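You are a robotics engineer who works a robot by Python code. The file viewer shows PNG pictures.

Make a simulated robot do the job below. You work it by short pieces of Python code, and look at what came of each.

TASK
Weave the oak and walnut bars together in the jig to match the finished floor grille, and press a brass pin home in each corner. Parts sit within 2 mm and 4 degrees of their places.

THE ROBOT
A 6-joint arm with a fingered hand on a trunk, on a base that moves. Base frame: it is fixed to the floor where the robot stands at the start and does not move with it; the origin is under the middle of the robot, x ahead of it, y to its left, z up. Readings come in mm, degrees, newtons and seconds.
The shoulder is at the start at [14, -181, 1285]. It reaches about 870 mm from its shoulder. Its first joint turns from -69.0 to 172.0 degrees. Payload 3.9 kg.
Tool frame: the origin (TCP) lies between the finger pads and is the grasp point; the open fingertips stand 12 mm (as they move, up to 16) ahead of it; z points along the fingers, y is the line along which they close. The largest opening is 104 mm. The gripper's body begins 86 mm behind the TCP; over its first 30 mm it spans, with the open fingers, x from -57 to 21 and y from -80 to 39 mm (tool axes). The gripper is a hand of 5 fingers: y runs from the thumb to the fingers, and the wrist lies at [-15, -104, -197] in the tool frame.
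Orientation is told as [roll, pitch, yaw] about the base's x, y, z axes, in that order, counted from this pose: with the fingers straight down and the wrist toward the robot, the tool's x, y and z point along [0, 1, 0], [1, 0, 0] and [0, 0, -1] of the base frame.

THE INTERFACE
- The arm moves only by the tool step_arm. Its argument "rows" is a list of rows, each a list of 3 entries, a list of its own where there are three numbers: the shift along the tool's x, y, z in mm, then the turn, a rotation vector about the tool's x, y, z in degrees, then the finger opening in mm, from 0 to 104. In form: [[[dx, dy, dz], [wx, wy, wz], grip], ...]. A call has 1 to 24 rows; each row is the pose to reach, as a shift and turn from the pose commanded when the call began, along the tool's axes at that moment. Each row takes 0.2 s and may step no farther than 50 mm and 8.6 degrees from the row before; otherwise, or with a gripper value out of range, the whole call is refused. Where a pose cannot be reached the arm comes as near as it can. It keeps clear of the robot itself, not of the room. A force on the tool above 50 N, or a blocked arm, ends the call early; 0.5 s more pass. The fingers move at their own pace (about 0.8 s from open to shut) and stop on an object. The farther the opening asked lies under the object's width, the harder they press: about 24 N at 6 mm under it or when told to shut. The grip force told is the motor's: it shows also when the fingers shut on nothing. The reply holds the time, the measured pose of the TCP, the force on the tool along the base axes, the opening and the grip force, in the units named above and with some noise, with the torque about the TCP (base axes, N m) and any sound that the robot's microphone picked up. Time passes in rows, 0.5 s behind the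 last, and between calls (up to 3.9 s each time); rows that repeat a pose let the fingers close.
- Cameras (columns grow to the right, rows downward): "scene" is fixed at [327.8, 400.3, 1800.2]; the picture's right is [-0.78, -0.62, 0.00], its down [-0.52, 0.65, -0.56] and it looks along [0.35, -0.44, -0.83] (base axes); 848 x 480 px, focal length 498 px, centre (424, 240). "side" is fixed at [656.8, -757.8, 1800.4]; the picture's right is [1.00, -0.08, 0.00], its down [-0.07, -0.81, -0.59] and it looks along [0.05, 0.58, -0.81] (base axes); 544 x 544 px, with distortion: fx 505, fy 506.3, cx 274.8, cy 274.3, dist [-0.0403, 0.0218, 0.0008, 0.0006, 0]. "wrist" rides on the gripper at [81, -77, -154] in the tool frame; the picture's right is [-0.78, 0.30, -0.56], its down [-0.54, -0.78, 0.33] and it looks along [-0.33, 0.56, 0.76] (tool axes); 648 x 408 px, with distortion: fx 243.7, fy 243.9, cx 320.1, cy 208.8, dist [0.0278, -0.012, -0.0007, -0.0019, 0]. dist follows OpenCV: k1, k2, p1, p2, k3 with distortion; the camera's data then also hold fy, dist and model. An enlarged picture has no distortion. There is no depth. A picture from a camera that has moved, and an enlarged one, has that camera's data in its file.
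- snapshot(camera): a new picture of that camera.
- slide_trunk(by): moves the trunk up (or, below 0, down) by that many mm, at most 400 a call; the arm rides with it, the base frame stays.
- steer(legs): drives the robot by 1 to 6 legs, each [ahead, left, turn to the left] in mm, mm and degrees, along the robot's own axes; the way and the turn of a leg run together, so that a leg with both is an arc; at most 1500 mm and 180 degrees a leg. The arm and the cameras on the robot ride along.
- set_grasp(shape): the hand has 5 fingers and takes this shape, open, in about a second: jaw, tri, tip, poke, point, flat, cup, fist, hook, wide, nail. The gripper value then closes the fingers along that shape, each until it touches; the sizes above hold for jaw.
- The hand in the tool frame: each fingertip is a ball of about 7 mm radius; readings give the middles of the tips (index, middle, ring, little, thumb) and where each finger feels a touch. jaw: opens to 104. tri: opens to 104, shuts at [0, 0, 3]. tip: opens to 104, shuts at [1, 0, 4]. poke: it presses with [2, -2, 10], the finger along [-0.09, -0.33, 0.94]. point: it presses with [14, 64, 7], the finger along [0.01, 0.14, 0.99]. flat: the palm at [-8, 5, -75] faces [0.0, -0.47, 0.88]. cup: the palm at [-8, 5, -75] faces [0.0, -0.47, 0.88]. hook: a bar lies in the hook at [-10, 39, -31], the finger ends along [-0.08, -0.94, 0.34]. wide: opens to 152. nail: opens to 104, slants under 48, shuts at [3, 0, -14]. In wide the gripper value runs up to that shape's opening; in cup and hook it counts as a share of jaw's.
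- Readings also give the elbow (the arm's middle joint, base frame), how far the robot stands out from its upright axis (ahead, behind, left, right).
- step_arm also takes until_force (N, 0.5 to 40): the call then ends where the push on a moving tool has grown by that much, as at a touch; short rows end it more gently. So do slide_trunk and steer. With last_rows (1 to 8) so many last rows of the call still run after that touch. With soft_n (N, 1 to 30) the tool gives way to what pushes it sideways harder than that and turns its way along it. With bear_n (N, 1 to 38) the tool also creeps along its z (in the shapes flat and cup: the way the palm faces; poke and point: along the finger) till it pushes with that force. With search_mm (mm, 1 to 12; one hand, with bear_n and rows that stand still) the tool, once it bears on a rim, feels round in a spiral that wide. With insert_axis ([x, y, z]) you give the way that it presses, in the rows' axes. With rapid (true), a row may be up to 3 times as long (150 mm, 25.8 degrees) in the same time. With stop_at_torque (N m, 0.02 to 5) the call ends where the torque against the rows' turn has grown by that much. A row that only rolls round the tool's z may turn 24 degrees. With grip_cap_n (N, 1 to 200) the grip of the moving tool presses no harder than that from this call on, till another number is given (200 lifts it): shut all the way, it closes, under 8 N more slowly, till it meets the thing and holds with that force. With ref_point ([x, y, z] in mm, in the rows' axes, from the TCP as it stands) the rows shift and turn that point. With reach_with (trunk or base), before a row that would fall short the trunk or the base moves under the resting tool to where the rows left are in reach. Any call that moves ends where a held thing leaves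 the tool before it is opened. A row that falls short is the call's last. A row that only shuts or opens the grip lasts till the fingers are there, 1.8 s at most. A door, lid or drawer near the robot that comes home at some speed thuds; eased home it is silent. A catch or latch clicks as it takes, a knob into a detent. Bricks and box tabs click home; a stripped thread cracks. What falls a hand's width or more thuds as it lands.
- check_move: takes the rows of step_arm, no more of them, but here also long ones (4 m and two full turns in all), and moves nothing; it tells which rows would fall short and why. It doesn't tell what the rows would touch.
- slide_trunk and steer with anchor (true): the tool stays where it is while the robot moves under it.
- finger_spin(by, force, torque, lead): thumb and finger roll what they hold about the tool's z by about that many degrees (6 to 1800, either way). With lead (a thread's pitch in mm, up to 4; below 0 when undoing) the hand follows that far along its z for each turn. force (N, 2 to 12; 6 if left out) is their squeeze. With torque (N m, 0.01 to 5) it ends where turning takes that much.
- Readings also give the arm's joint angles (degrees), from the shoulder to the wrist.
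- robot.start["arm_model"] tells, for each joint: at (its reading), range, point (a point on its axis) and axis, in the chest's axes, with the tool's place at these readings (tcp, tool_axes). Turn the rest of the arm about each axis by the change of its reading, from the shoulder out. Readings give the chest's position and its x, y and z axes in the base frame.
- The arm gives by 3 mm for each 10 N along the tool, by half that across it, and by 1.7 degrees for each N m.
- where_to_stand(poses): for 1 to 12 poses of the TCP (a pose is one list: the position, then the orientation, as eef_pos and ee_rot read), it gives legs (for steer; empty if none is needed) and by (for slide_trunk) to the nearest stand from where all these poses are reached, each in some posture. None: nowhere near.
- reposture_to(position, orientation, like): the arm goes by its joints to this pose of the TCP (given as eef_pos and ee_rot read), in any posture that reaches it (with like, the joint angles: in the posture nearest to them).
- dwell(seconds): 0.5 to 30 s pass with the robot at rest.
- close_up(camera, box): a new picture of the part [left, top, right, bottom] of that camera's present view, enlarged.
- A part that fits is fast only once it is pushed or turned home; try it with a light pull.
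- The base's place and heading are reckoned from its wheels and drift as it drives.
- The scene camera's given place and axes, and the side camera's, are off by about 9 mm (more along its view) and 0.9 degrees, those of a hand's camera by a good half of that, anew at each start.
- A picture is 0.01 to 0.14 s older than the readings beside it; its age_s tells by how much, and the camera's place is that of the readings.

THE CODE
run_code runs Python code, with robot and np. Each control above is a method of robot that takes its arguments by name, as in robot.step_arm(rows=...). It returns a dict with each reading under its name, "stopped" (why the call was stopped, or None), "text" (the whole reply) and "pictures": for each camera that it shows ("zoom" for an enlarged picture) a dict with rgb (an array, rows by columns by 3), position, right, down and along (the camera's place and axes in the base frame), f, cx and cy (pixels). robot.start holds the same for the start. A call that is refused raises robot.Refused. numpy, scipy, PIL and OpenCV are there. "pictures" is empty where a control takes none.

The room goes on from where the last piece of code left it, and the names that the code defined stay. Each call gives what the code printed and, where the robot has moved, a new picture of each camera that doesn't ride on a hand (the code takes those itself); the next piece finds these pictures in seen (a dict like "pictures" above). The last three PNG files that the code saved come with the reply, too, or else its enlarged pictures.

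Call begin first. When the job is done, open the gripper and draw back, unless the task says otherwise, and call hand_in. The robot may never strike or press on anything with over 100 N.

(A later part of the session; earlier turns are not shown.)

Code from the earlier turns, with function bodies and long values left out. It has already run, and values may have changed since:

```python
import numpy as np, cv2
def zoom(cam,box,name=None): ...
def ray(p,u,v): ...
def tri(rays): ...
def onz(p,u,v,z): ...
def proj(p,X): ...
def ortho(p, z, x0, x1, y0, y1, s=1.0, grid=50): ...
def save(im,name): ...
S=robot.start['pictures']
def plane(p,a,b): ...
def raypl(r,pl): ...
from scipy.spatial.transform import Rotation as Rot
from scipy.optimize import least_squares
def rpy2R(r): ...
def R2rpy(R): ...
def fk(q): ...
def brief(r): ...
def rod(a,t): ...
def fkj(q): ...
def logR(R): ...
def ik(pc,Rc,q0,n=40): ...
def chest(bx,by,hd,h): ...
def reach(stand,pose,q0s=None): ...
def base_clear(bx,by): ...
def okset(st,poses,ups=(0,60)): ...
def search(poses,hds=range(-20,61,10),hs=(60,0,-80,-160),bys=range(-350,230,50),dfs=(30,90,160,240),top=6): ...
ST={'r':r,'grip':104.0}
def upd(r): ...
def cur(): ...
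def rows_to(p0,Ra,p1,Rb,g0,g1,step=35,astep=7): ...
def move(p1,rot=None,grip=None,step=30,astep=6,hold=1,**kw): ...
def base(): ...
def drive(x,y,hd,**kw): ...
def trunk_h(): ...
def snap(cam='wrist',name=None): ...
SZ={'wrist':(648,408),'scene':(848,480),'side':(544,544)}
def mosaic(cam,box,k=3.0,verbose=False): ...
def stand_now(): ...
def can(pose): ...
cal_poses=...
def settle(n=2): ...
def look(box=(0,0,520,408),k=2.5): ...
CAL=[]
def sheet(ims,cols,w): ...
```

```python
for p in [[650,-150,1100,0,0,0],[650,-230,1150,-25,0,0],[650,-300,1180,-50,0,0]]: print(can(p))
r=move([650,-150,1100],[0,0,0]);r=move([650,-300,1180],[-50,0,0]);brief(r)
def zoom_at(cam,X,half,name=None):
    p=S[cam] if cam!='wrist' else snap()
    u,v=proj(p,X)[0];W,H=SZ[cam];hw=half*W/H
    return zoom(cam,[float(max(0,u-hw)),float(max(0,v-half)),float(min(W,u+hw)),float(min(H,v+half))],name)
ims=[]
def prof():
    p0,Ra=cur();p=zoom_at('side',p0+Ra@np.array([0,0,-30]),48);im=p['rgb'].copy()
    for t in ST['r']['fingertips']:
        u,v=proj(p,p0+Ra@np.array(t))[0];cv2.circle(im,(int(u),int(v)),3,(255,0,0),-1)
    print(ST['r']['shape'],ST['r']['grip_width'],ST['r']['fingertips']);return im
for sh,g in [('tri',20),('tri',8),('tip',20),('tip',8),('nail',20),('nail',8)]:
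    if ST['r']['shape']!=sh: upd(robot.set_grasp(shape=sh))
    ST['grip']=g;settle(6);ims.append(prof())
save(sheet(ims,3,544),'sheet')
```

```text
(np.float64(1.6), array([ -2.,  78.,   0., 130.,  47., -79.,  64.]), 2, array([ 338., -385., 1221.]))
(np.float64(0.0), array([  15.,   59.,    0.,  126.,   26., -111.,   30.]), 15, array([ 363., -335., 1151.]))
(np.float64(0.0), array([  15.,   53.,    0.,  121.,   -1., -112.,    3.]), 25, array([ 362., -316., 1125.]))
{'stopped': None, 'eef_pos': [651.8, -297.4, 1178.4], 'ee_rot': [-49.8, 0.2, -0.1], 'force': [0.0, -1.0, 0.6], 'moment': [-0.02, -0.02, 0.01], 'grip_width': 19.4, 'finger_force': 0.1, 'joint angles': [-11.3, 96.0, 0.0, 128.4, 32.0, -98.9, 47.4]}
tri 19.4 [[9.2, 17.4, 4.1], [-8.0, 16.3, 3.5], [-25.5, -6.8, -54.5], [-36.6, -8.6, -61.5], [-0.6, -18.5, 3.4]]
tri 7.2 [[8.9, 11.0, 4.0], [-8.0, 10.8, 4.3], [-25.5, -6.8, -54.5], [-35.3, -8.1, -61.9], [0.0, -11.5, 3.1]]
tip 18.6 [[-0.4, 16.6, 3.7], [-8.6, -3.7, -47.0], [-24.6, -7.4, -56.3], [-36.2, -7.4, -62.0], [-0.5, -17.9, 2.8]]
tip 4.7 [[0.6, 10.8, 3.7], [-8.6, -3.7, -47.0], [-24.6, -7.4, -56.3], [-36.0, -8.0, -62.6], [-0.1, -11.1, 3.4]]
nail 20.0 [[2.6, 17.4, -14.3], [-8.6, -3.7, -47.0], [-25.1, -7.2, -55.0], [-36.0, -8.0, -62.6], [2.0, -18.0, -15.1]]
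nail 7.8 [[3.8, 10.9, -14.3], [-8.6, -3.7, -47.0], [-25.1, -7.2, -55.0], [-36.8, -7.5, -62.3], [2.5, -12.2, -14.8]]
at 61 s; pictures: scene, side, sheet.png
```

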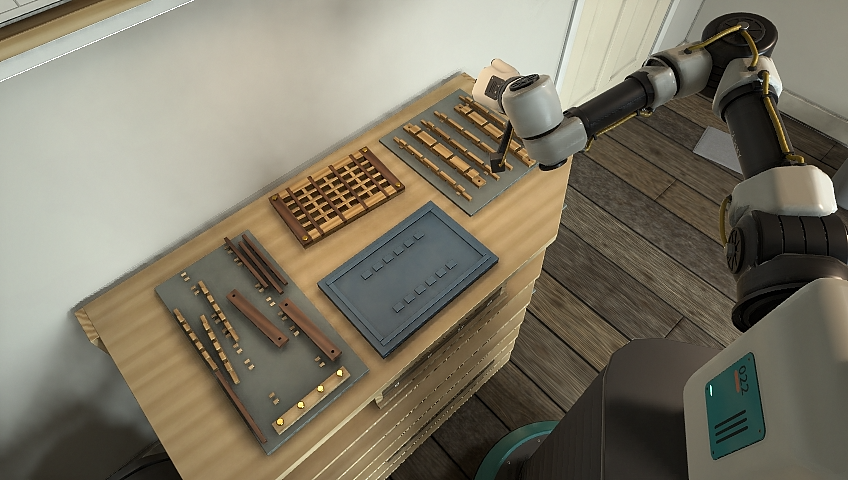

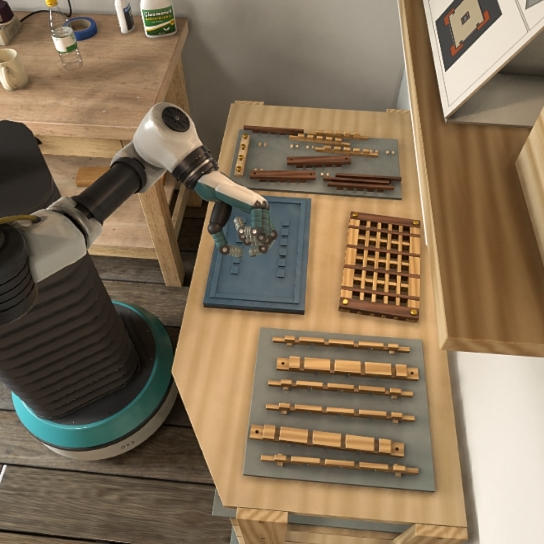

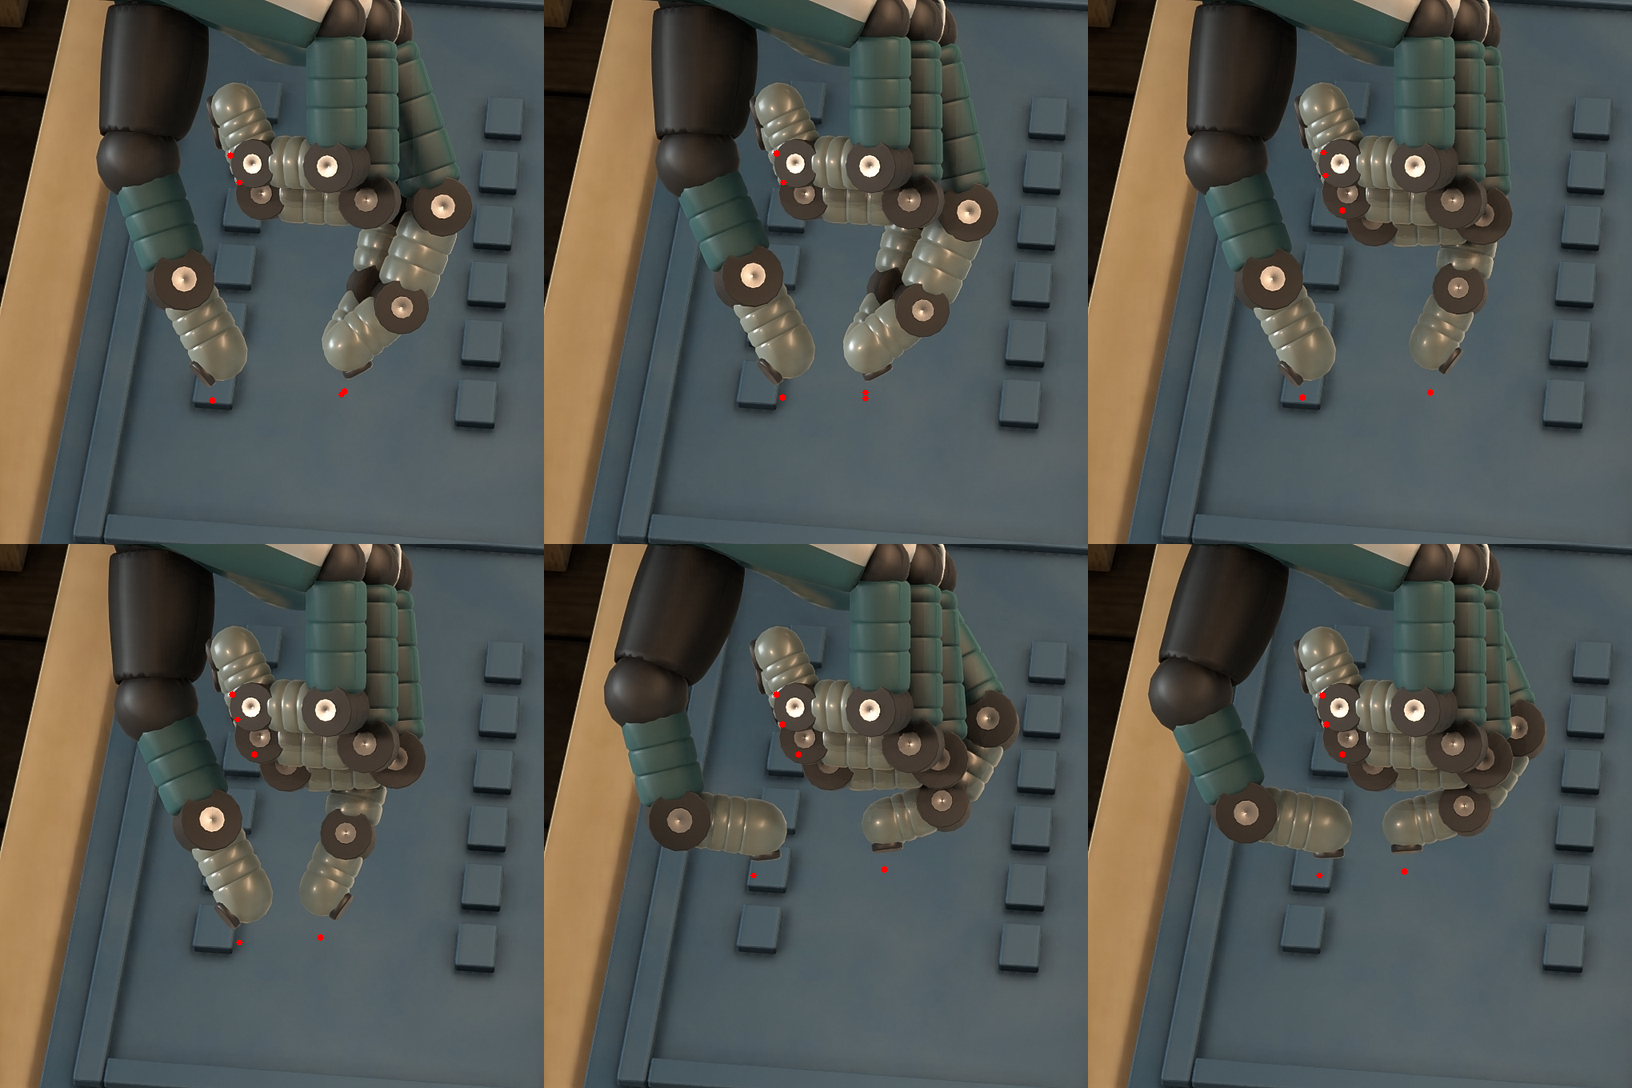

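```python
upd(robot.set_grasp(shape='tip'));ST['grip']=20
for p in [[640,-380,1180,-25,0,0],[600,-480,1180,0,0,0],[540,-560,1180,0,0,0]]: print(can(p))
r=move([640,-380,1180],[-25,0,0]);r=move([600,-480,1180],[0,0,0]);brief(r)
```

```text
(np.float64(102.3), array([  19.,   70.,    0.,  116.,   44., -114.,   29.]), 19, array([ 342., -399., 1339.]))
(np.float64(171.7), array([  38.,   75.,    0.,   88.,   68., -109.,   17.]), 17, array([ 329., -401., 1374.]))
(np.float64(124.8), array([170.,  79.,   0.,   2., -47., -90., -51.]), 1, array([ 297., -413., 1381.]))
MOVE: None ["out of reach, approached as far as the arm can: row 1 (row 1: the arm can't take that pose from this posture; short by 6.0 mm and 2.0 degrees)"]
MOVE: None ["out of reach, approached as far as the arm can: row 1 (row 1: the arm can't take that pose from this posture; short by 21.0 mm and 6.0 degrees)"]
{'stopped': None, 'eef_pos': [650.2, -311.0, 1178.7], 'ee_rot': [-46.5, 0.3, 0.0], 'force': [-0.6, 0.0, 0.4], 'moment': [-0.02, 0.0, -0.03], 'grip_width': 19.9, 'finger_force': 0.0, 'joint angles': [4.3, 72.8, 0.0, 125.8, 19.4, -107.8, 25.1]}
at 64 s; pictures: scene, side
```

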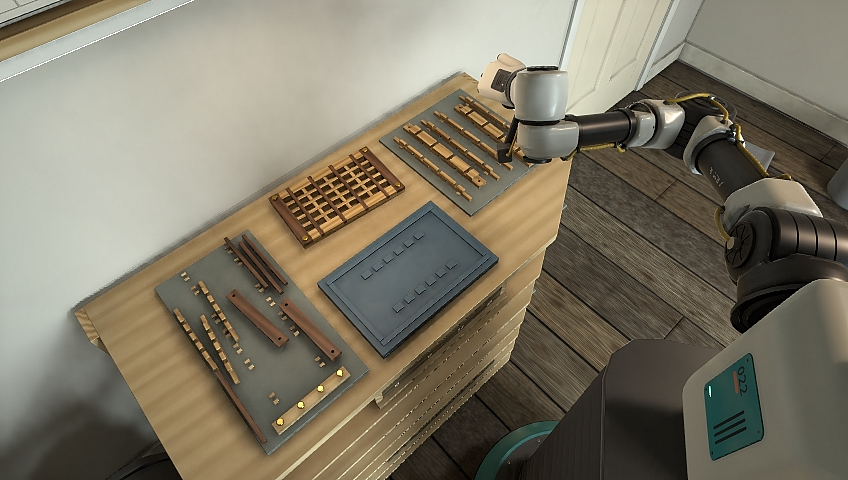

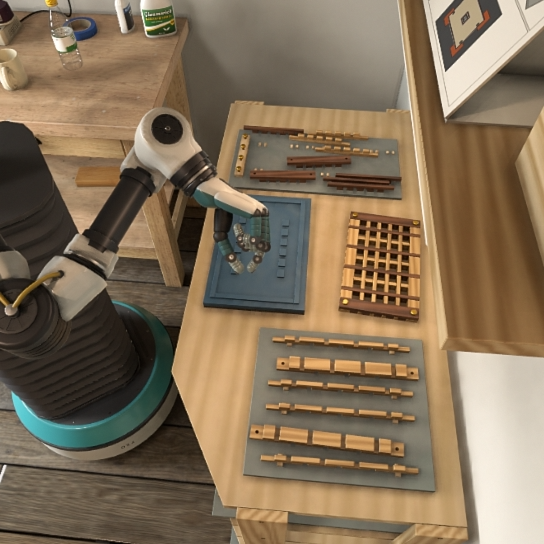

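```python
FIX={}
FIX['scene']=mosaic('scene',[140,80,560,465],5)
FIX['side']=mosaic('side',[195,110,445,500],5)
def path_ok(p1,rot,q=None,p0=None,Ra=None,verbose=False):
    r=ST['r'];C=np.array(r['chest axes']).T;c=np.array(r['chest position'])
    if p0 is None: p0,Ra=cur()
    Rb=Ra if rot is None else (rpy2R(rot) if np.size(rot)==3 else rot)
    q=np.array(r['joint angles'] if q is None else q);p1=np.array(p1,float)
    w=Rot.from_matrix(Ra.T@Rb).as_rotvec();n=int(max(1,np.linalg.norm(p1-p0)/20,np.degrees(np.linalg.norm(w))/5))
    emax=0;smin=1e9;ez=1e9
    for i in range(1,n+1):
        t=i/n;q,e,P,s=ik(C.T@(p0+(p1-p0)*t-c),C.T@Ra@Rot.from_rotvec(w*t).as_matrix(),q)
        emax=max(emax,e);smin=min(smin,s);ez=min(ez,((C@P.T).T+c)[2][2])
        if verbose: print(round(t,2),q.round(0),round(e,1),round(s))
    return round(emax,1),round(smin),round(ez),q.round(0)
for tgt in [([750,-200,1100],[-30,0,0]),([780,-200,1050],[0,0,10])]: print(path_ok(*tgt))
save(FIX['scene']['rgb'],'m1');save(FIX['side']['rgb'],'m2')
```

```text
(np.float64(0.1), 25, 1317, array([-39., 136.,   0., 109.,  54., -51.,  84.]))
(np.float64(0.3), 2, 1116, array([ 27.,  46.,   0.,  92.,  37., -82.,  14.]))
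at 64 s; pictures: m2.png
```

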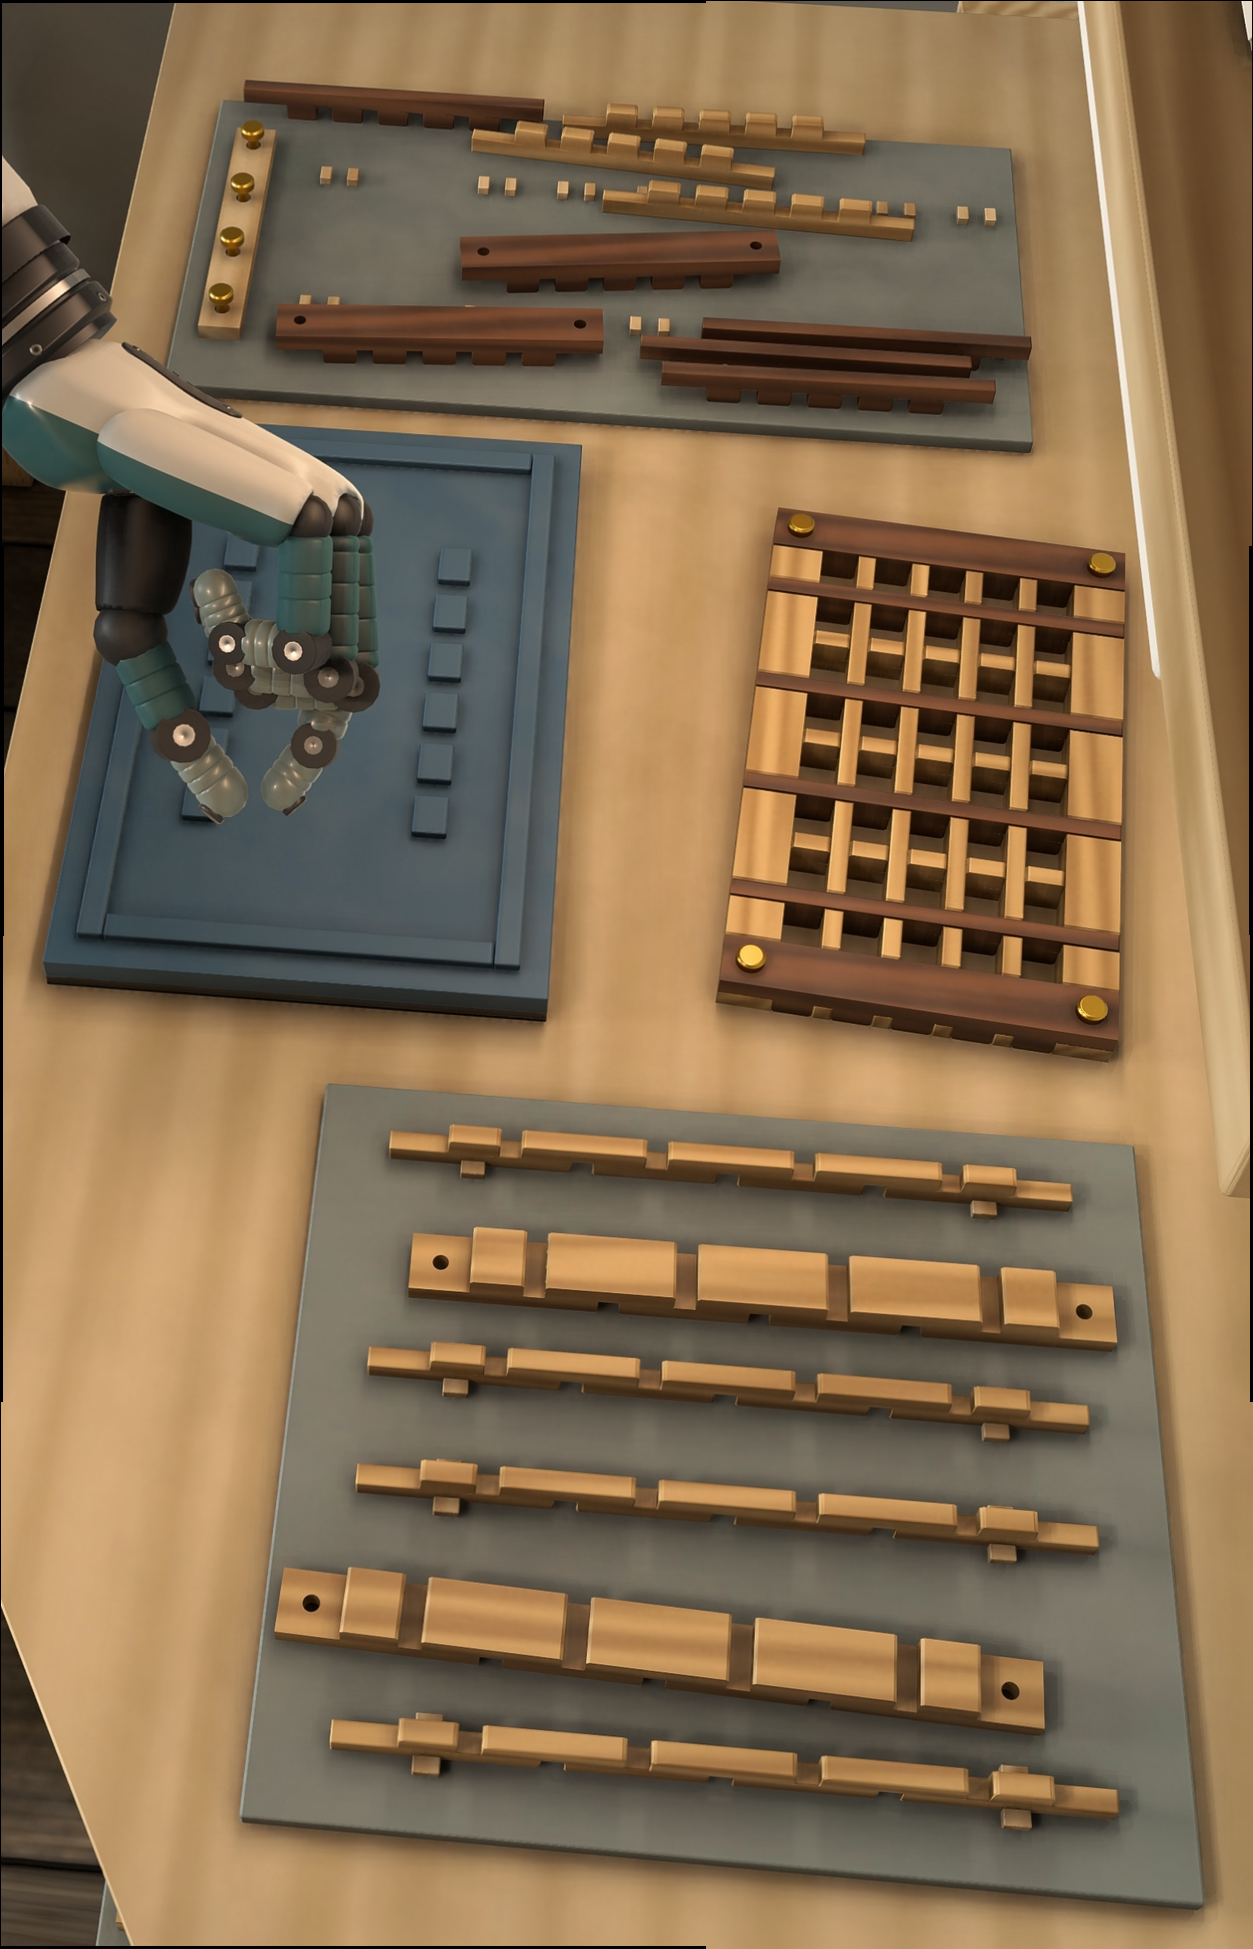

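```python
r=upd(robot.dwell(seconds=0.5));brief(r);print(r['fingertips'],r['shape'])
r=settle(5);brief(r);print(r['fingertips'])
save(prof(),'m')
save(FIX['scene']['rgb'][200:1100,600:1800],'m1')
```

```text
{'stopped': None, 'eef_pos': [650.2, -311.0, 1178.7], 'ee_rot': [-46.5, 0.3, 0.0], 'force': [0.4, 1.1, 0.0], 'moment': [0.01, -0.02, 0.01], 'grip_width': 18.6, 'finger_force': 0.1, 'joint angles': [4.3, 72.8, 0.0, 125.8, 19.4, -107.8, 25.1]}
[[0.2, 16.1, 4.0], [-7.7, -4.5, -47.1], [-24.7, -7.2, -54.9], [-35.8, -8.3, -61.3], [-0.4, -17.8, 2.6]] tip
{'stopped': None, 'eef_pos': [650.2, -311.0, 1178.7], 'ee_rot': [-46.4, 0.2, 0.1], 'force': [-0.7, -0.6, -0.1], 'moment': [-0.01, -0.01, 0.0], 'grip_width': 18.6, 'finger_force': 0.1, 'joint angles': [4.3, 72.8, 0.0, 125.8, 19.4, -107.8, 25.1]}
[[0.2, 16.1, 4.0], [-7.7, -4.5, -47.1], [-24.7, -7.2, -54.9], [-35.8, -8.3, -61.3], [-0.4, -17.8, 2.6]]
tip 18.6 [[0.2, 16.1, 4.0], [-7.7, -4.5, -47.1], [-24.7, -7.2, -54.9], [-35.8, -8.3, -61.3], [-0.4, -17.8, 2.6]]
at 65 s; pictures: scene, side, m.png, m1.png
```

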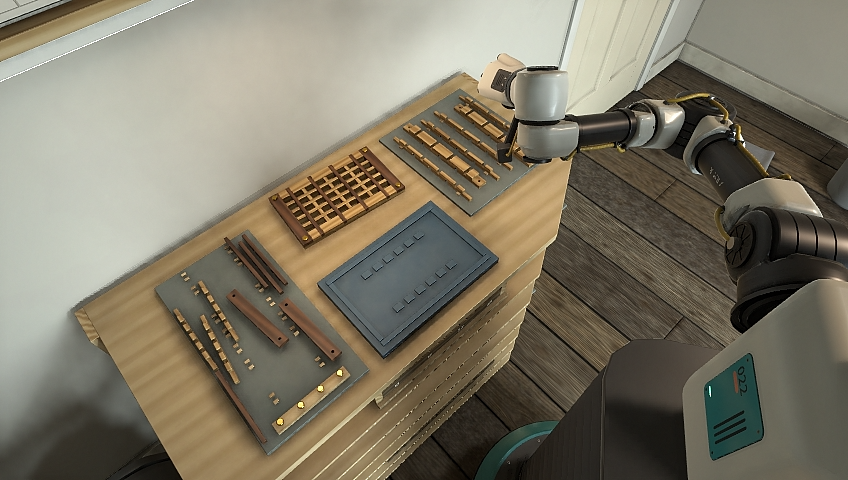

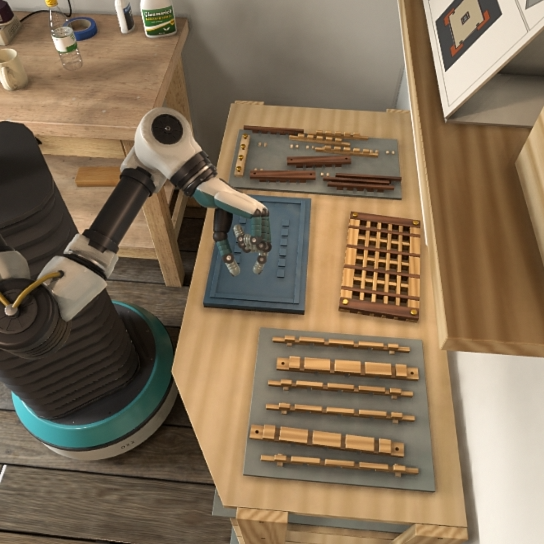

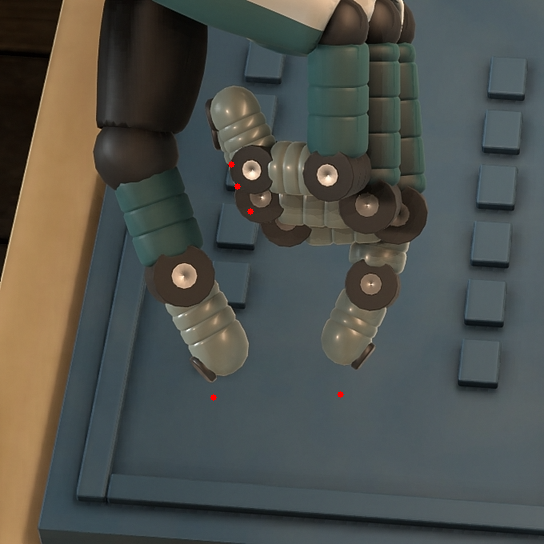

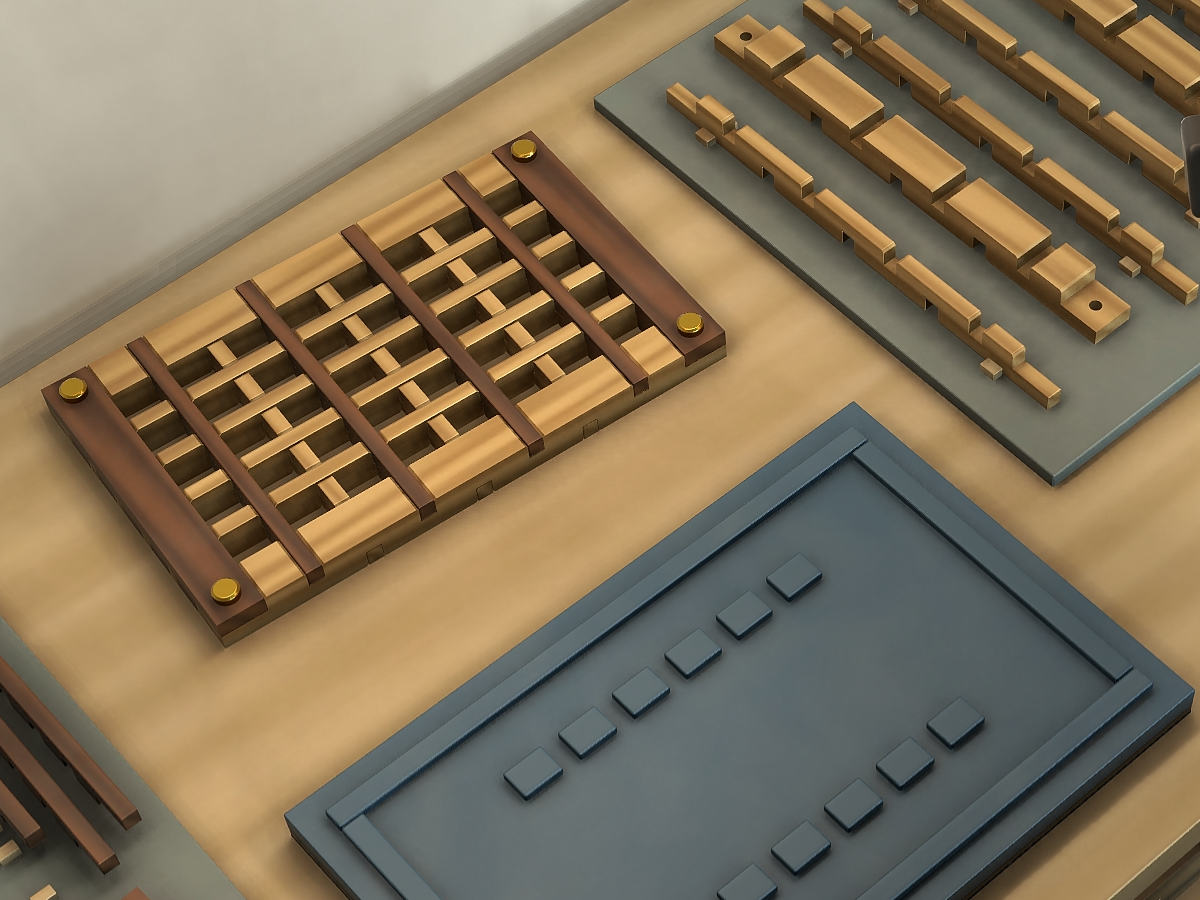

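```python
def Rz(a): return rod([0,0,1.],np.radians(a))
def ortho2(p,c,ang,hu,hv,s=4.0,tick=10):
    """view of plane z=c[2]; frame u (ang from x) is image up, v is image left"""
    us=hu-np.arange(int(2*hu*s)+1)/s; vs=hv-np.arange(int(2*hv*s)+1)/s
    VV,UU=np.meshgrid(vs,us);P=np.stack([UU.ravel(),VV.ravel(),np.zeros(UU.size)],1)@Rz(ang).T+np.array(c)
    uv=proj(p,P).astype(np.float32);uv[((P-p['position'])@p['along'])<10]=-1e4
    im=cv2.remap(p['rgb'],uv[:,0].reshape(UU.shape),uv[:,1].reshape(UU.shape),cv2.INTER_LINEAR)
    if tick:
        for u in np.arange(-(hu//tick)*tick,hu+1,tick):
            r_=int(round((hu-u)*s));cv2.line(im,(0,r_),(7,r_),(0,255,255),1)
            if u%(2*tick)==0: cv2.putText(im,str(int(u)),(9,r_+4),0,0.4,(0,255,255),1)
        for v in np.arange(-(hv//tick)*tick,hv+1,tick):
            c_=int(round((hv-v)*s));cv2.line(im,(c_,0),(c_,7),(0,255,255),1)
            if v%(2*tick)==0: cv2.putText(im,str(int(v)),(c_-10,20),0,0.4,(0,255,255),1)
    return im
sc=FIX['scene'];si=FIX['side']
G=[]
for a,b in [((672,588),(1102,562)),((1123,349),(1092,1007)),((1289,523),(750,955)),((824,789),(801,522))]:
    X,res=tri([ray(sc,*a),ray(si,*b)]);G.append(X);print(X,res)
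G=np.array(G);gc=G.mean(0);d=(G[0]-G[3])+(G[1]-G[2]);ga=np.degrees(np.arctan2(d[1],d[0]));print(gc,ga,np.linalg.norm(G[0]-G[3]),np.linalg.norm(G[0]-G[1]))
save(ortho2(sc,gc-[0,0,4],ga,100,150),'m1');save(ortho2(sc,[690,-5,873],-9.5,120,175,3.5),'m2')
```

```text
[1071.76   40.07  870.43] [np.float64(1.0407807651291057), np.float64(1.0407807651288103)]
[1006.86 -210.42  868.83] [np.float64(1.6101578835145396), np.float64(1.6101578835147987)]
[ 862.92 -172.99  872.05] [np.float64(2.3170835088462685), np.float64(2.317083508846123)]
[928.07  76.89 873.45] [np.float64(0.2819645603652969), np.float64(0.2819645603652487)]
[967.4  -66.61 871.19] -14.474840333680984 148.35916684108497 258.7721496423404
at 65 s; pictures: m1.png, m2.png
```

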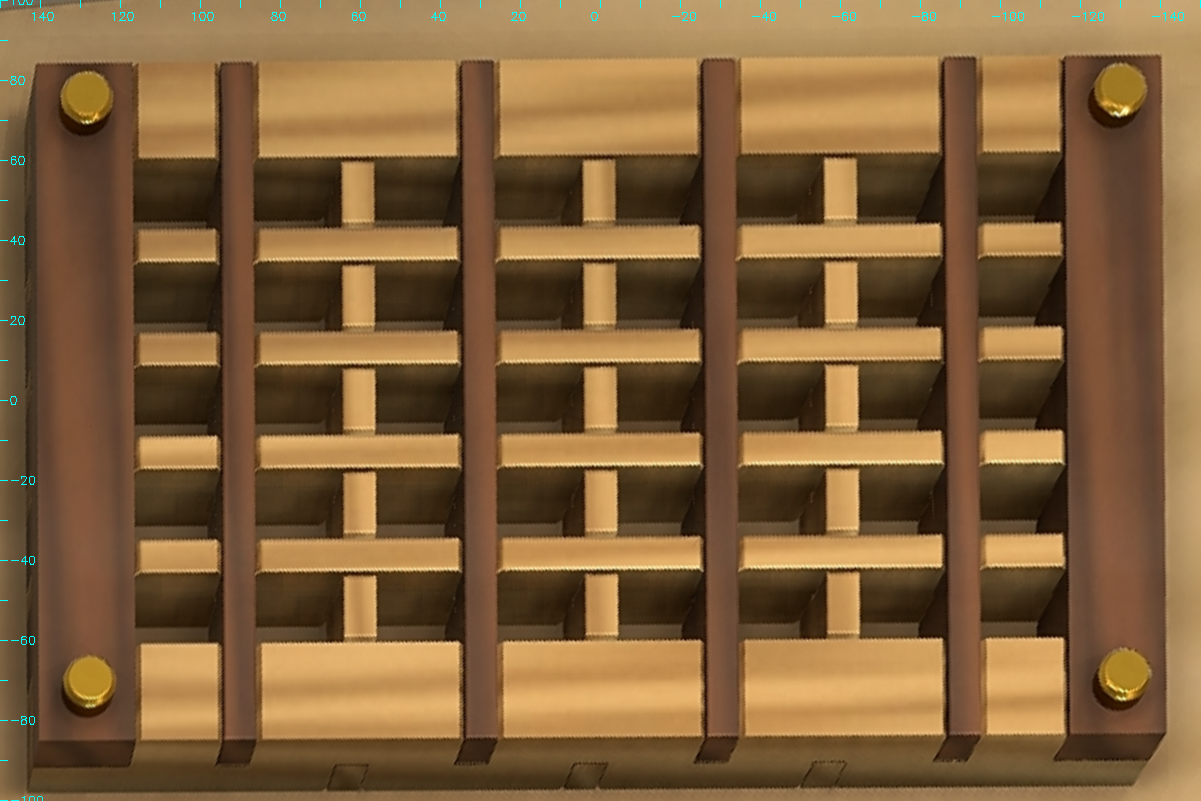

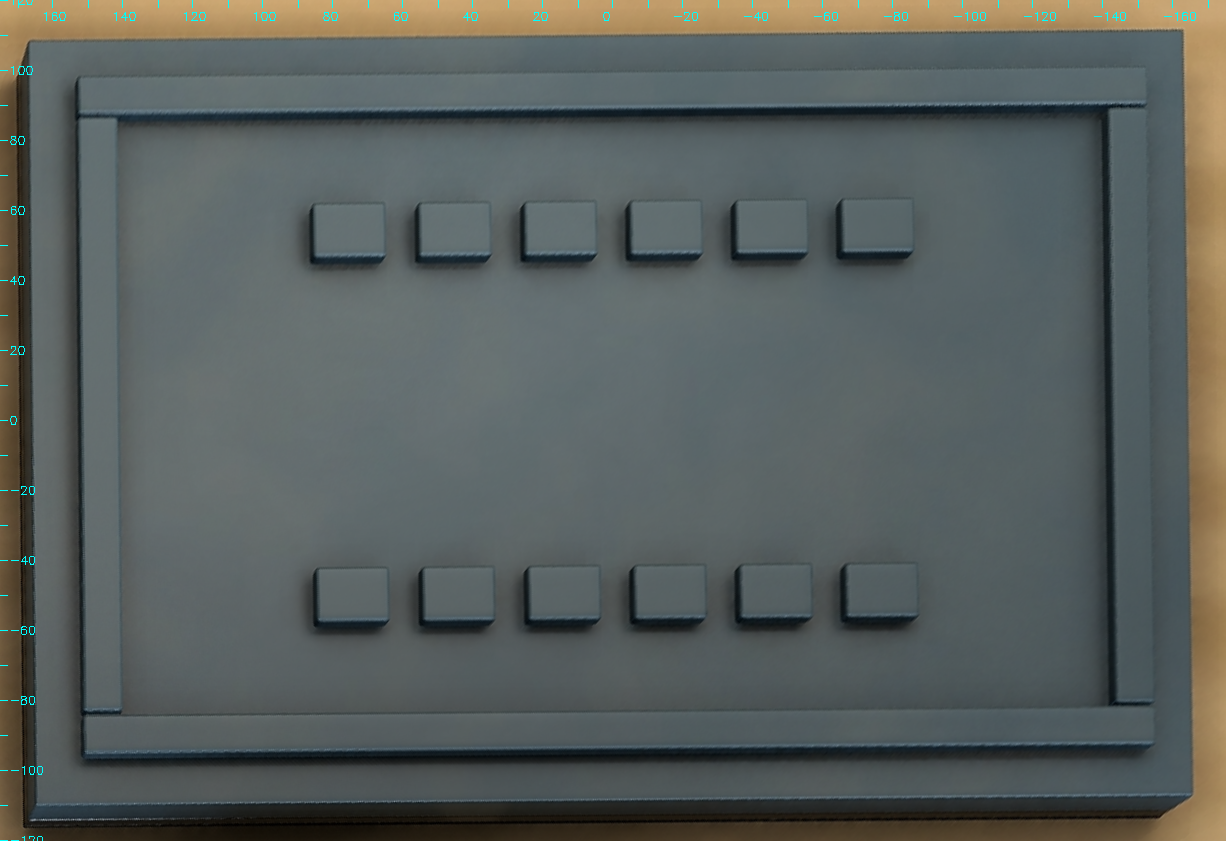

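```python
src=r'''
from scipy.ndimage import map_coordinates, gaussian_filter
def camR(p): return np.array([p['right'],p['down'],p['along']]).T
def orthon(R):
    U,_,V=np.linalg.svd(R);return U@V
def withpose(p,c,R):
    q=dict(p);q['position']=np.array(c);q['right'],q['down'],q['along']=R[:,0],R[:,1],R[:,2];return q
def rv(w):
    w=np.radians(np.asarray(w,float));t=np.linalg.norm(w)
    return np.eye(3) if t<1e-12 else rod(w/t,t)
def perturb(p,d):
    R=orthon(camR(p));return withpose(p,p['position']+R@np.array(d[:3]),R@rv(d[3:]))
def pj(p,X):
    X=X-p['position'];z=X@p['along'];return np.stack([p['f']*(X@p['right'])/z+p['cx'],p['f']*(X@p['down'])/z+p['cy']],-1)
def rect(u0,u1,v0,v1,z,sides='abcd'):
    E={'a':[[u0,v0,z],[u0,v1,z]],'b':[[u1,v0,z],[u1,v1,z]],'c':[[u0,v0,z],[u1,v0,z]],'d':[[u0,v1,z],[u1,v1,z]]}
    return [E[s] for s in sides]
def feat(p):
    if '_F' not in p:
        a=p['rgb'].astype(np.float32);a=np.sqrt(a+8)*16
        p['_F']=cv2.GaussianBlur(a,(0,0),0.8)
    return p['_F']
HANDPOLY=np.array([(760,555),(800,505),(835,455),(900,420),(960,388),(1040,385),(1160,470),(1400,590),(1400,1100),(1190,1100),(1180,975),(1090,900),(1030,800),(1010,745),(880,795),(820,770),(738,725),(738,660),(790,650),(800,625),(758,595)],float)
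HANDN=(HANDPOLY-[CAL[7]['cx'],CAL[7]['cy']])/CAL[7]['f']
def getmask(p):
    if '_M' not in p:
        m=p['mask'].astype(np.uint8).copy()
        if p.get('cam')=='wrist':
            cv2.fillPoly(m,[(p.get('hand',HANDN)*p['f']+[p['cx'],p['cy']]).astype(np.int32)],0)
        for poly in p.get('excl',[]): cv2.fillPoly(m,[np.array(poly,np.int32)],0)
        m[:3]=0;m[-3:]=0;m[:,:3]=0;m[:,-3:]=0
        p['_M']=cv2.erode(m,np.ones((7,7),np.uint8))>0
    return p['_M']
def occluded(c,X,solids,eps=0.25):
    """solids: list of (R,t,boxes[n,2,3])"""
    occ=np.zeros(len(X),bool)
    for R,t,B in solids:
        if len(B)==0: continue
        o=(X-t)@R;cc=R.T@(c-t);d=cc-o;d[np.abs(d)<1e-9]=1e-9
        lo=B[None,:,0]+eps;hi=B[None,:,1]-eps
        t1=(lo-o[:,None])/d[:,None];t2=(hi-o[:,None])/d[:,None]
        tn=np.minimum(t1,t2).max(2);tf=np.maximum(t1,t2).min(2)
        occ|=((tn<tf)&(tf>0)&(tn<1)).any(1)
    return occ
def samples(E,step=3.0,margin=1.2):
    L=np.linalg.norm(E[:,1]-E[:,0],axis=1);ii=[];tt=[]
    for i,l in enumerate(L):
        if l<2*margin+0.3: continue
        n=max(1,int(round((l-2*margin)/step))+1)
        t=np.linspace(margin,l-margin,n)/l if n>1 else np.array([0.5]);ii+=[i]*n;tt+=list(t)
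    return np.array(ii,int),np.array(tt)
def measure(p,E,solids,rng,step=3.0,thr=2.0,margin=1.2):
    """E world edges; rng search range in mm. returns idx,t,point,normal,strength,px per mm"""
    ii,tt=samples(E,step,margin);X=E[ii,0]+(E[ii,1]-E[ii,0])*tt[:,None]
    z=(X-p['position'])@p['along'];ok=z>30
    uv=pj(p,X);H,W=p['rgb'].shape[:2];M=getmask(p)
    ok&=(uv[:,0]>0)&(uv[:,0]<W-1)&(uv[:,1]>0)&(uv[:,1]<H-1)
    ok[ok]=M[uv[ok,1].astype(int),uv[ok,0].astype(int)]
    if ok.any() and solids: ok[ok]=~occluded(p['position'],X[ok],solids)
    ii,tt,X,uv,z=ii[ok],tt[ok],X[ok],uv[ok],z[ok]
    if len(ii)==0: return ii,tt,uv,uv,tt,tt
    D=E[ii,1]-E[ii,0];D/=np.linalg.norm(D,axis=1)[:,None];T=pj(p,X+D*0.5)-uv;T/=np.linalg.norm(T,axis=1)[:,None]+1e-9
    N=np.stack([-T[:,1],T[:,0]],1);sc_=p['f']/z;rp=np.maximum(rng*sc_,2.0);K=int(np.ceil(rp.max()))+2
    s=np.arange(-K,K+0.01,0.5);F=feat(p);prof=0
    for a in (-2,-1,0,1,2):
        Q=uv[:,None]+N[:,None]*s[None,:,None]+T[:,None]*a
        prof=prof+cv2.remap(F,Q[...,0].astype(np.float32),Q[...,1].astype(np.float32),cv2.INTER_LINEAR,borderMode=cv2.BORDER_REPLICATE)/5
    g=np.linalg.norm(prof[:,2:]-prof[:,:-2],axis=2);s=s[1:-1]
    pk=np.zeros_like(g,bool);pk[:,1:-1]=(g[:,1:-1]>=g[:,:-2])&(g[:,1:-1]>g[:,2:])
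    w=np.exp(-0.5*(s[None]/(rp[:,None]*0.8))**2)*(np.abs(s)[None]<=rp[:,None])
    j=np.argmax(g*w*pk,1);ar=np.arange(len(j));j=j.clip(1,len(s)-2);st=g[ar,j]*pk[ar,j]*(w[ar,j]>0)
    den=g[ar,j-1]-2*g[ar,j]+g[ar,j+1];off=np.where(den<-1e-6,0.5*(g[ar,j-1]-g[ar,j+1])/np.minimum(den,-1e-6),0).clip(-1,1)
    m=uv+N*(s[j]+off*0.5)[:,None];ok=st>thr
    return ii[ok],tt[ok],m[ok],N[ok],st[ok],sc_[ok]
def fit(x0,model,rngs=(4,2,1,0.6),prior=None,step=3.0,thr=2.0,verbose=False,sig=0.2):
    """model(x)-> list of (view,E,solids). prior(x)-> residuals in sigma units"""
    x=np.array(x0,float)
    for rg in rngs:
        MS=[measure(p,E,so,rg,step,thr) for p,E,so in model(x)]
        def res(x):
            out=[]
            for (p,E,so),(ii,tt,m,N,st,sc_) in zip(model(x),MS):
                if len(ii): out.append(((pj(p,E[ii,0]+(E[ii,1]-E[ii,0])*tt[:,None])-m)*N).sum(1)/sc_)
            return np.concatenate(out) if out else np.zeros(0)
        wst=np.concatenate([np.minimum(1,m[4]/10)**0.5 for m in MS])
        c=max(rg*0.35,0.2)
        for it in range(3):
            r0=res(x);J=np.zeros((len(r0),len(x)));pr=prior(x) if prior else np.zeros(0);JP=np.zeros((len(pr),len(x)))
            for k in range(len(x)):
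                xx=x.copy();xx[k]+=0.01;J[:,k]=(res(xx)-r0)/0.01
                if prior: JP[:,k]=(prior(xx)-pr)/0.01
            dx=np.zeros(len(x))
            for j in range(6):
                w=wst**2/(1+((r0+J@dx)/c)**2)/(max(sig,c)*3)**2
                A=J.T@(J*w[:,None])+JP.T@JP+np.eye(len(x))*1e-4;dx=-np.linalg.solve(A,J.T@(w*r0)+JP.T@pr)
            x=x+dx
            if np.abs(dx).max()<0.03:break
        r0=res(x)
        if verbose: print('rng',rg,'n',len(r0),'med',np.median(np.abs(r0)).round(3))
    return x,dict(n=len(r0),med=float(np.median(np.abs(r0))) if len(r0) else 9,sd=np.sqrt(np.diag(np.linalg.inv(A))),MS=MS,r=r0)
def overlay(p,E,solids=None,col=(0,255,0),im=None,step=0.7):
    im=p['rgb'].copy() if im is None else im
    ii,tt=samples(E,step,0.0);X=E[ii,0]+(E[ii,1]-E[ii,0])*tt[:,None]
    ok=(X-p['position'])@p['along']>30;uv=pj(p,X);H,W=im.shape[:2]
    ok&=(uv[:,0]>0)&(uv[:,0]<W-1)&(uv[:,1]>0)&(uv[:,1]<H-1)
    if solids and ok.any(): ok[ok]=~occluded(p['position'],X[ok],solids)
    q=np.round(uv[ok]).astype(int);im[q[:,1],q[:,0]]=col
    return im
def place(E,R,t): return np.asarray(E)@R.T+t
'''
exec(src);open('lib1.py','w').write(src)
def grille_edges(d):
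    # d: Lu,Lv,pu,pv,wn,ww
    Lu,Lv,pu,pv,wn,ww=d;E=[]
    E+=rect(-Lu,Lu,-Lv,Lv,0)
    for s in(-1,1): E.append([[-Lu,s*(Lv-ww),0],[Lu,s*(Lv-ww),0]])
    for k in(-3,-1,1,3): E+=rect(-Lu,Lu,k*pv-wn/2,k*pv+wn/2,0,'cd')
    segs=[(-Lv+ww+1,-3*pv-5),(-3*pv+5,-pv-5),(-pv+5,pv-5),(pv+5,3*pv-5),(3*pv+5,Lv-ww-1)]
    for a,b in segs:
        for k in(-1.5,-.5,.5,1.5): E+=rect(k*pu-wn/2,k*pu+wn/2,a,b,0,'ab')
        for s in(-1,1): E.append([[s*(Lu-ww),a,0],[s*(Lu-ww),b,0]])
    for k in(-2,0,2):
        for j in range(-2,3): E+=rect(j*pu-7,j*pu+7,k*pv-wn/2,k*pv+wn/2,0,'cd')
    return np.array(E,float)
def jig_edges(d):
    Pu,Pv,Iu,Iv,rw,rh,bu,bw,bl,bh,pv=d;E=rect(-Pu,Pu,-Pv,Pv,0)
    E+=rect(-Iu,Iu,-Iv,Iv,rh)+rect(-Iu-rw,Iu+rw,-Iv-rw,Iv+rw,rh)
    for s in(-1,1):
        for k in np.arange(-2.5,3): E+=rect(s*bu-bw/2,s*bu+bw/2,k*pv-bl/2,k*pv+bl/2,bh)
    return np.array(E,float)
GD=[85,140,26,30,8,24];JD=[110,165,85.5,140.5,11,4,52,16,21,4,30]
print('ok')
ims=[]
for m in CAL[:]:
    im=overlay(m,place(grille_edges(GD),Rz(-14.5),np.array([967,-66.6,867])),step=0.2);im=overlay(m,place(jig_edges(JD),Rz(-9.3),np.array([690,-5,870])),im=im,step=0.2);ims.append(im)
save(sheet([ims[0],ims[3],ims[6],ims[7]],2,760),'sheet')
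```

```text
ok
at 65 s; pictures: sheet.png
```

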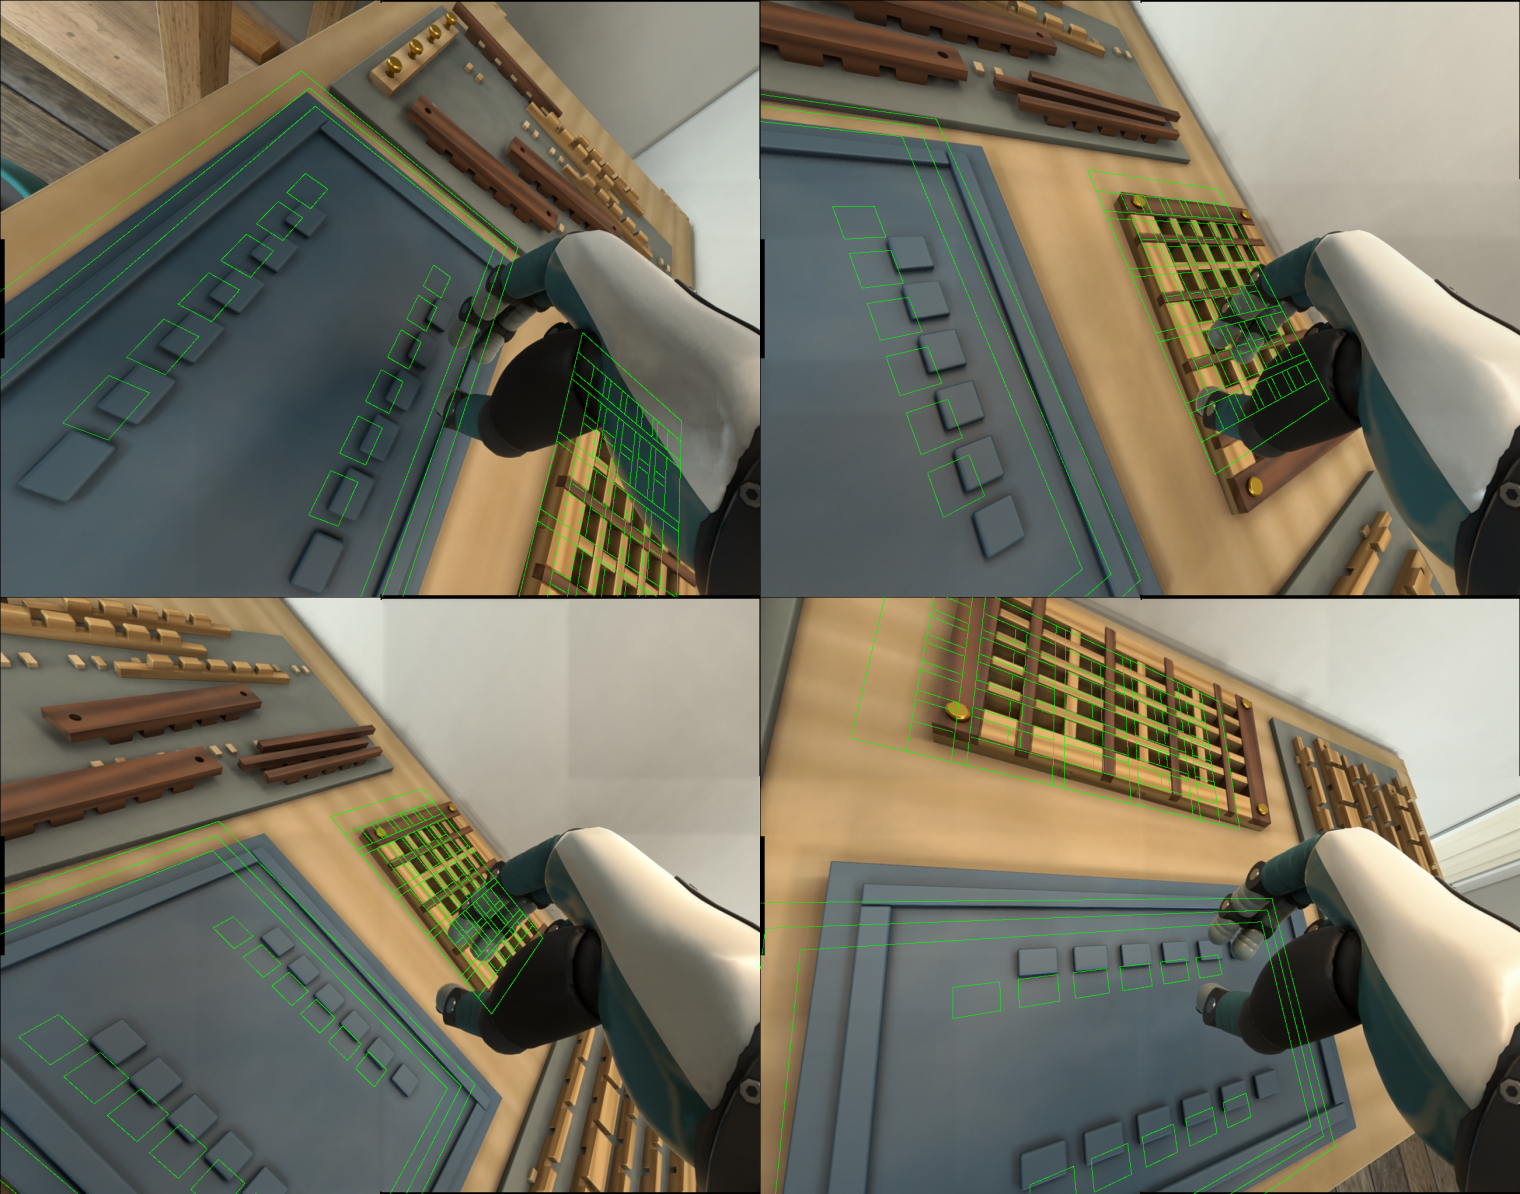

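```python
def toW(p,B):
    R=Rz(B[3]);return withpose(p,R@(p['position']-np.array(B[:3])),R@orthon(camR(p)))
# B=(jig origin in base frame xyz, angle that turns base axes into jig axes)
def tile(k,off,pt):
    s=CAL[k]['rgb'].shape[1]/760;s2=CAL[k]['rgb'].shape[0]/597;return np.array([(pt[0]-off[0])*s,(pt[1]-off[1])*s2])
obs=[]
def add(k,off,L):
    for o,X,pt in L: obs.append((k,o,np.array(X,float),tile(k,off,pt) if isinstance(k,int) else np.array(pt,float)))
add(0,(0,0),[('j',(-110,165,0),(308,93)),('j',(-52,75,4),(305,221)),('j',(-52,-75,4),(67,466)),('j',(52,-75,4),(317,560))])
add(3,(760,0),[('j',(110,165,0),(982,147)),('j',(52,75,4),(910,253)),('j',(52,-75,4),(999,526)),('g',(-73,128,4),(1138,202)),('g',(73,128,4),(1246,214)),('g',(-73,-128,4),(1255,485))])
add(6,(0,597),[('j',(110,165,0),(265,835)),('j',(110,-165,0),(502,1097)),('j',(52,75,4),(277,940)),('j',(52,-75,4),(404,1079)),('j',(-52,75,4),(118,1041)),('g',(-73,128,4),(381,832)),('g',(73,128,4),(453,807))])
add(7,(760,597),[('j',(110,165,0),(831,862)),('j',(-110,-165,0),(1355,1128)),('j',(52,75,4),(1037,961)),('j',(-52,75,4),(1044,1162)),('j',(-52,-75,4),(1267,1083)),('g',(-73,128,4),(958,710)),('g',(-73,-128,4),(1263,808)),('g',(73,-128,4),(1246,704))])
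add('scene',0,[('g',(73,128,4),(672,588)),('g',(73,-128,4),(1123,349)),('g',(-73,-128,4),(1289,523)),('g',(-73,128,4),(824,789)),('j',(110,165,0),(885,1015)),('j',(110,-165,0),(1453,602)),('j',(-110,-165,0),(1794,889)),('j',(52,75,4),(1133,971)),('j',(52,-75,4),(1394,775)),('j',(-52,-75,4),(1555,920))])
add('side',0,[('g',(73,128,4),(1102,562)),('g',(73,-128,4),(1092,1007)),('g',(-73,-128,4),(750,955)),('g',(-73,128,4),(801,522)),('j',(110,165,0),(581,445)),('j',(110,-165,0),(547,999)),('j',(-110,-165,0),(44,960)),('j',(52,75,4),(455,563)),('j',(52,-75,4),(430,813))])
B0=np.array([690,-5,870,9.3])
def views(x):
    V={k:perturb(toW(CAL[k],x[0:4]),x[4:10]) for k in range(8)}
    V['scene']=perturb(toW(FIX['scene'],B0),x[10:16]);V['side']=perturb(toW(FIX['side'],B0),x[16:22]);return V
def rs(x):
    V=views(x);out=[]
    for k,o,X,pt in obs:
        if o=='g': X=Rz(x[25])@X+x[22:25]
        out.append(pj(V[k],X)-pt)
    return np.r_[np.concatenate(out),x[4:7]/5,x[7:10]/0.5,x[10:13]/20,x[16:19]/20]
x0=np.r_[B0,np.zeros(18),283,-16,-3,-5.2]
so=least_squares(rs,x0);x1=so.x;print(x1,np.abs(so.fun).max(),np.sqrt(np.mean(so.fun**2)))
```

```text
[695.12 -33.28 879.89  11.89   4.35   1.61  -4.25  -0.2   -0.2    0.28   8.41   9.99   0.07   0.42  -0.35   0.55   1.57 -11.55  12.45  -0.58   0.02
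  -0.63 281.41 -16.47   0.95  -5.24] 4.378073611709652 1.4020023795766146
at 65 s; pictures: none, as the robot has not moved
```

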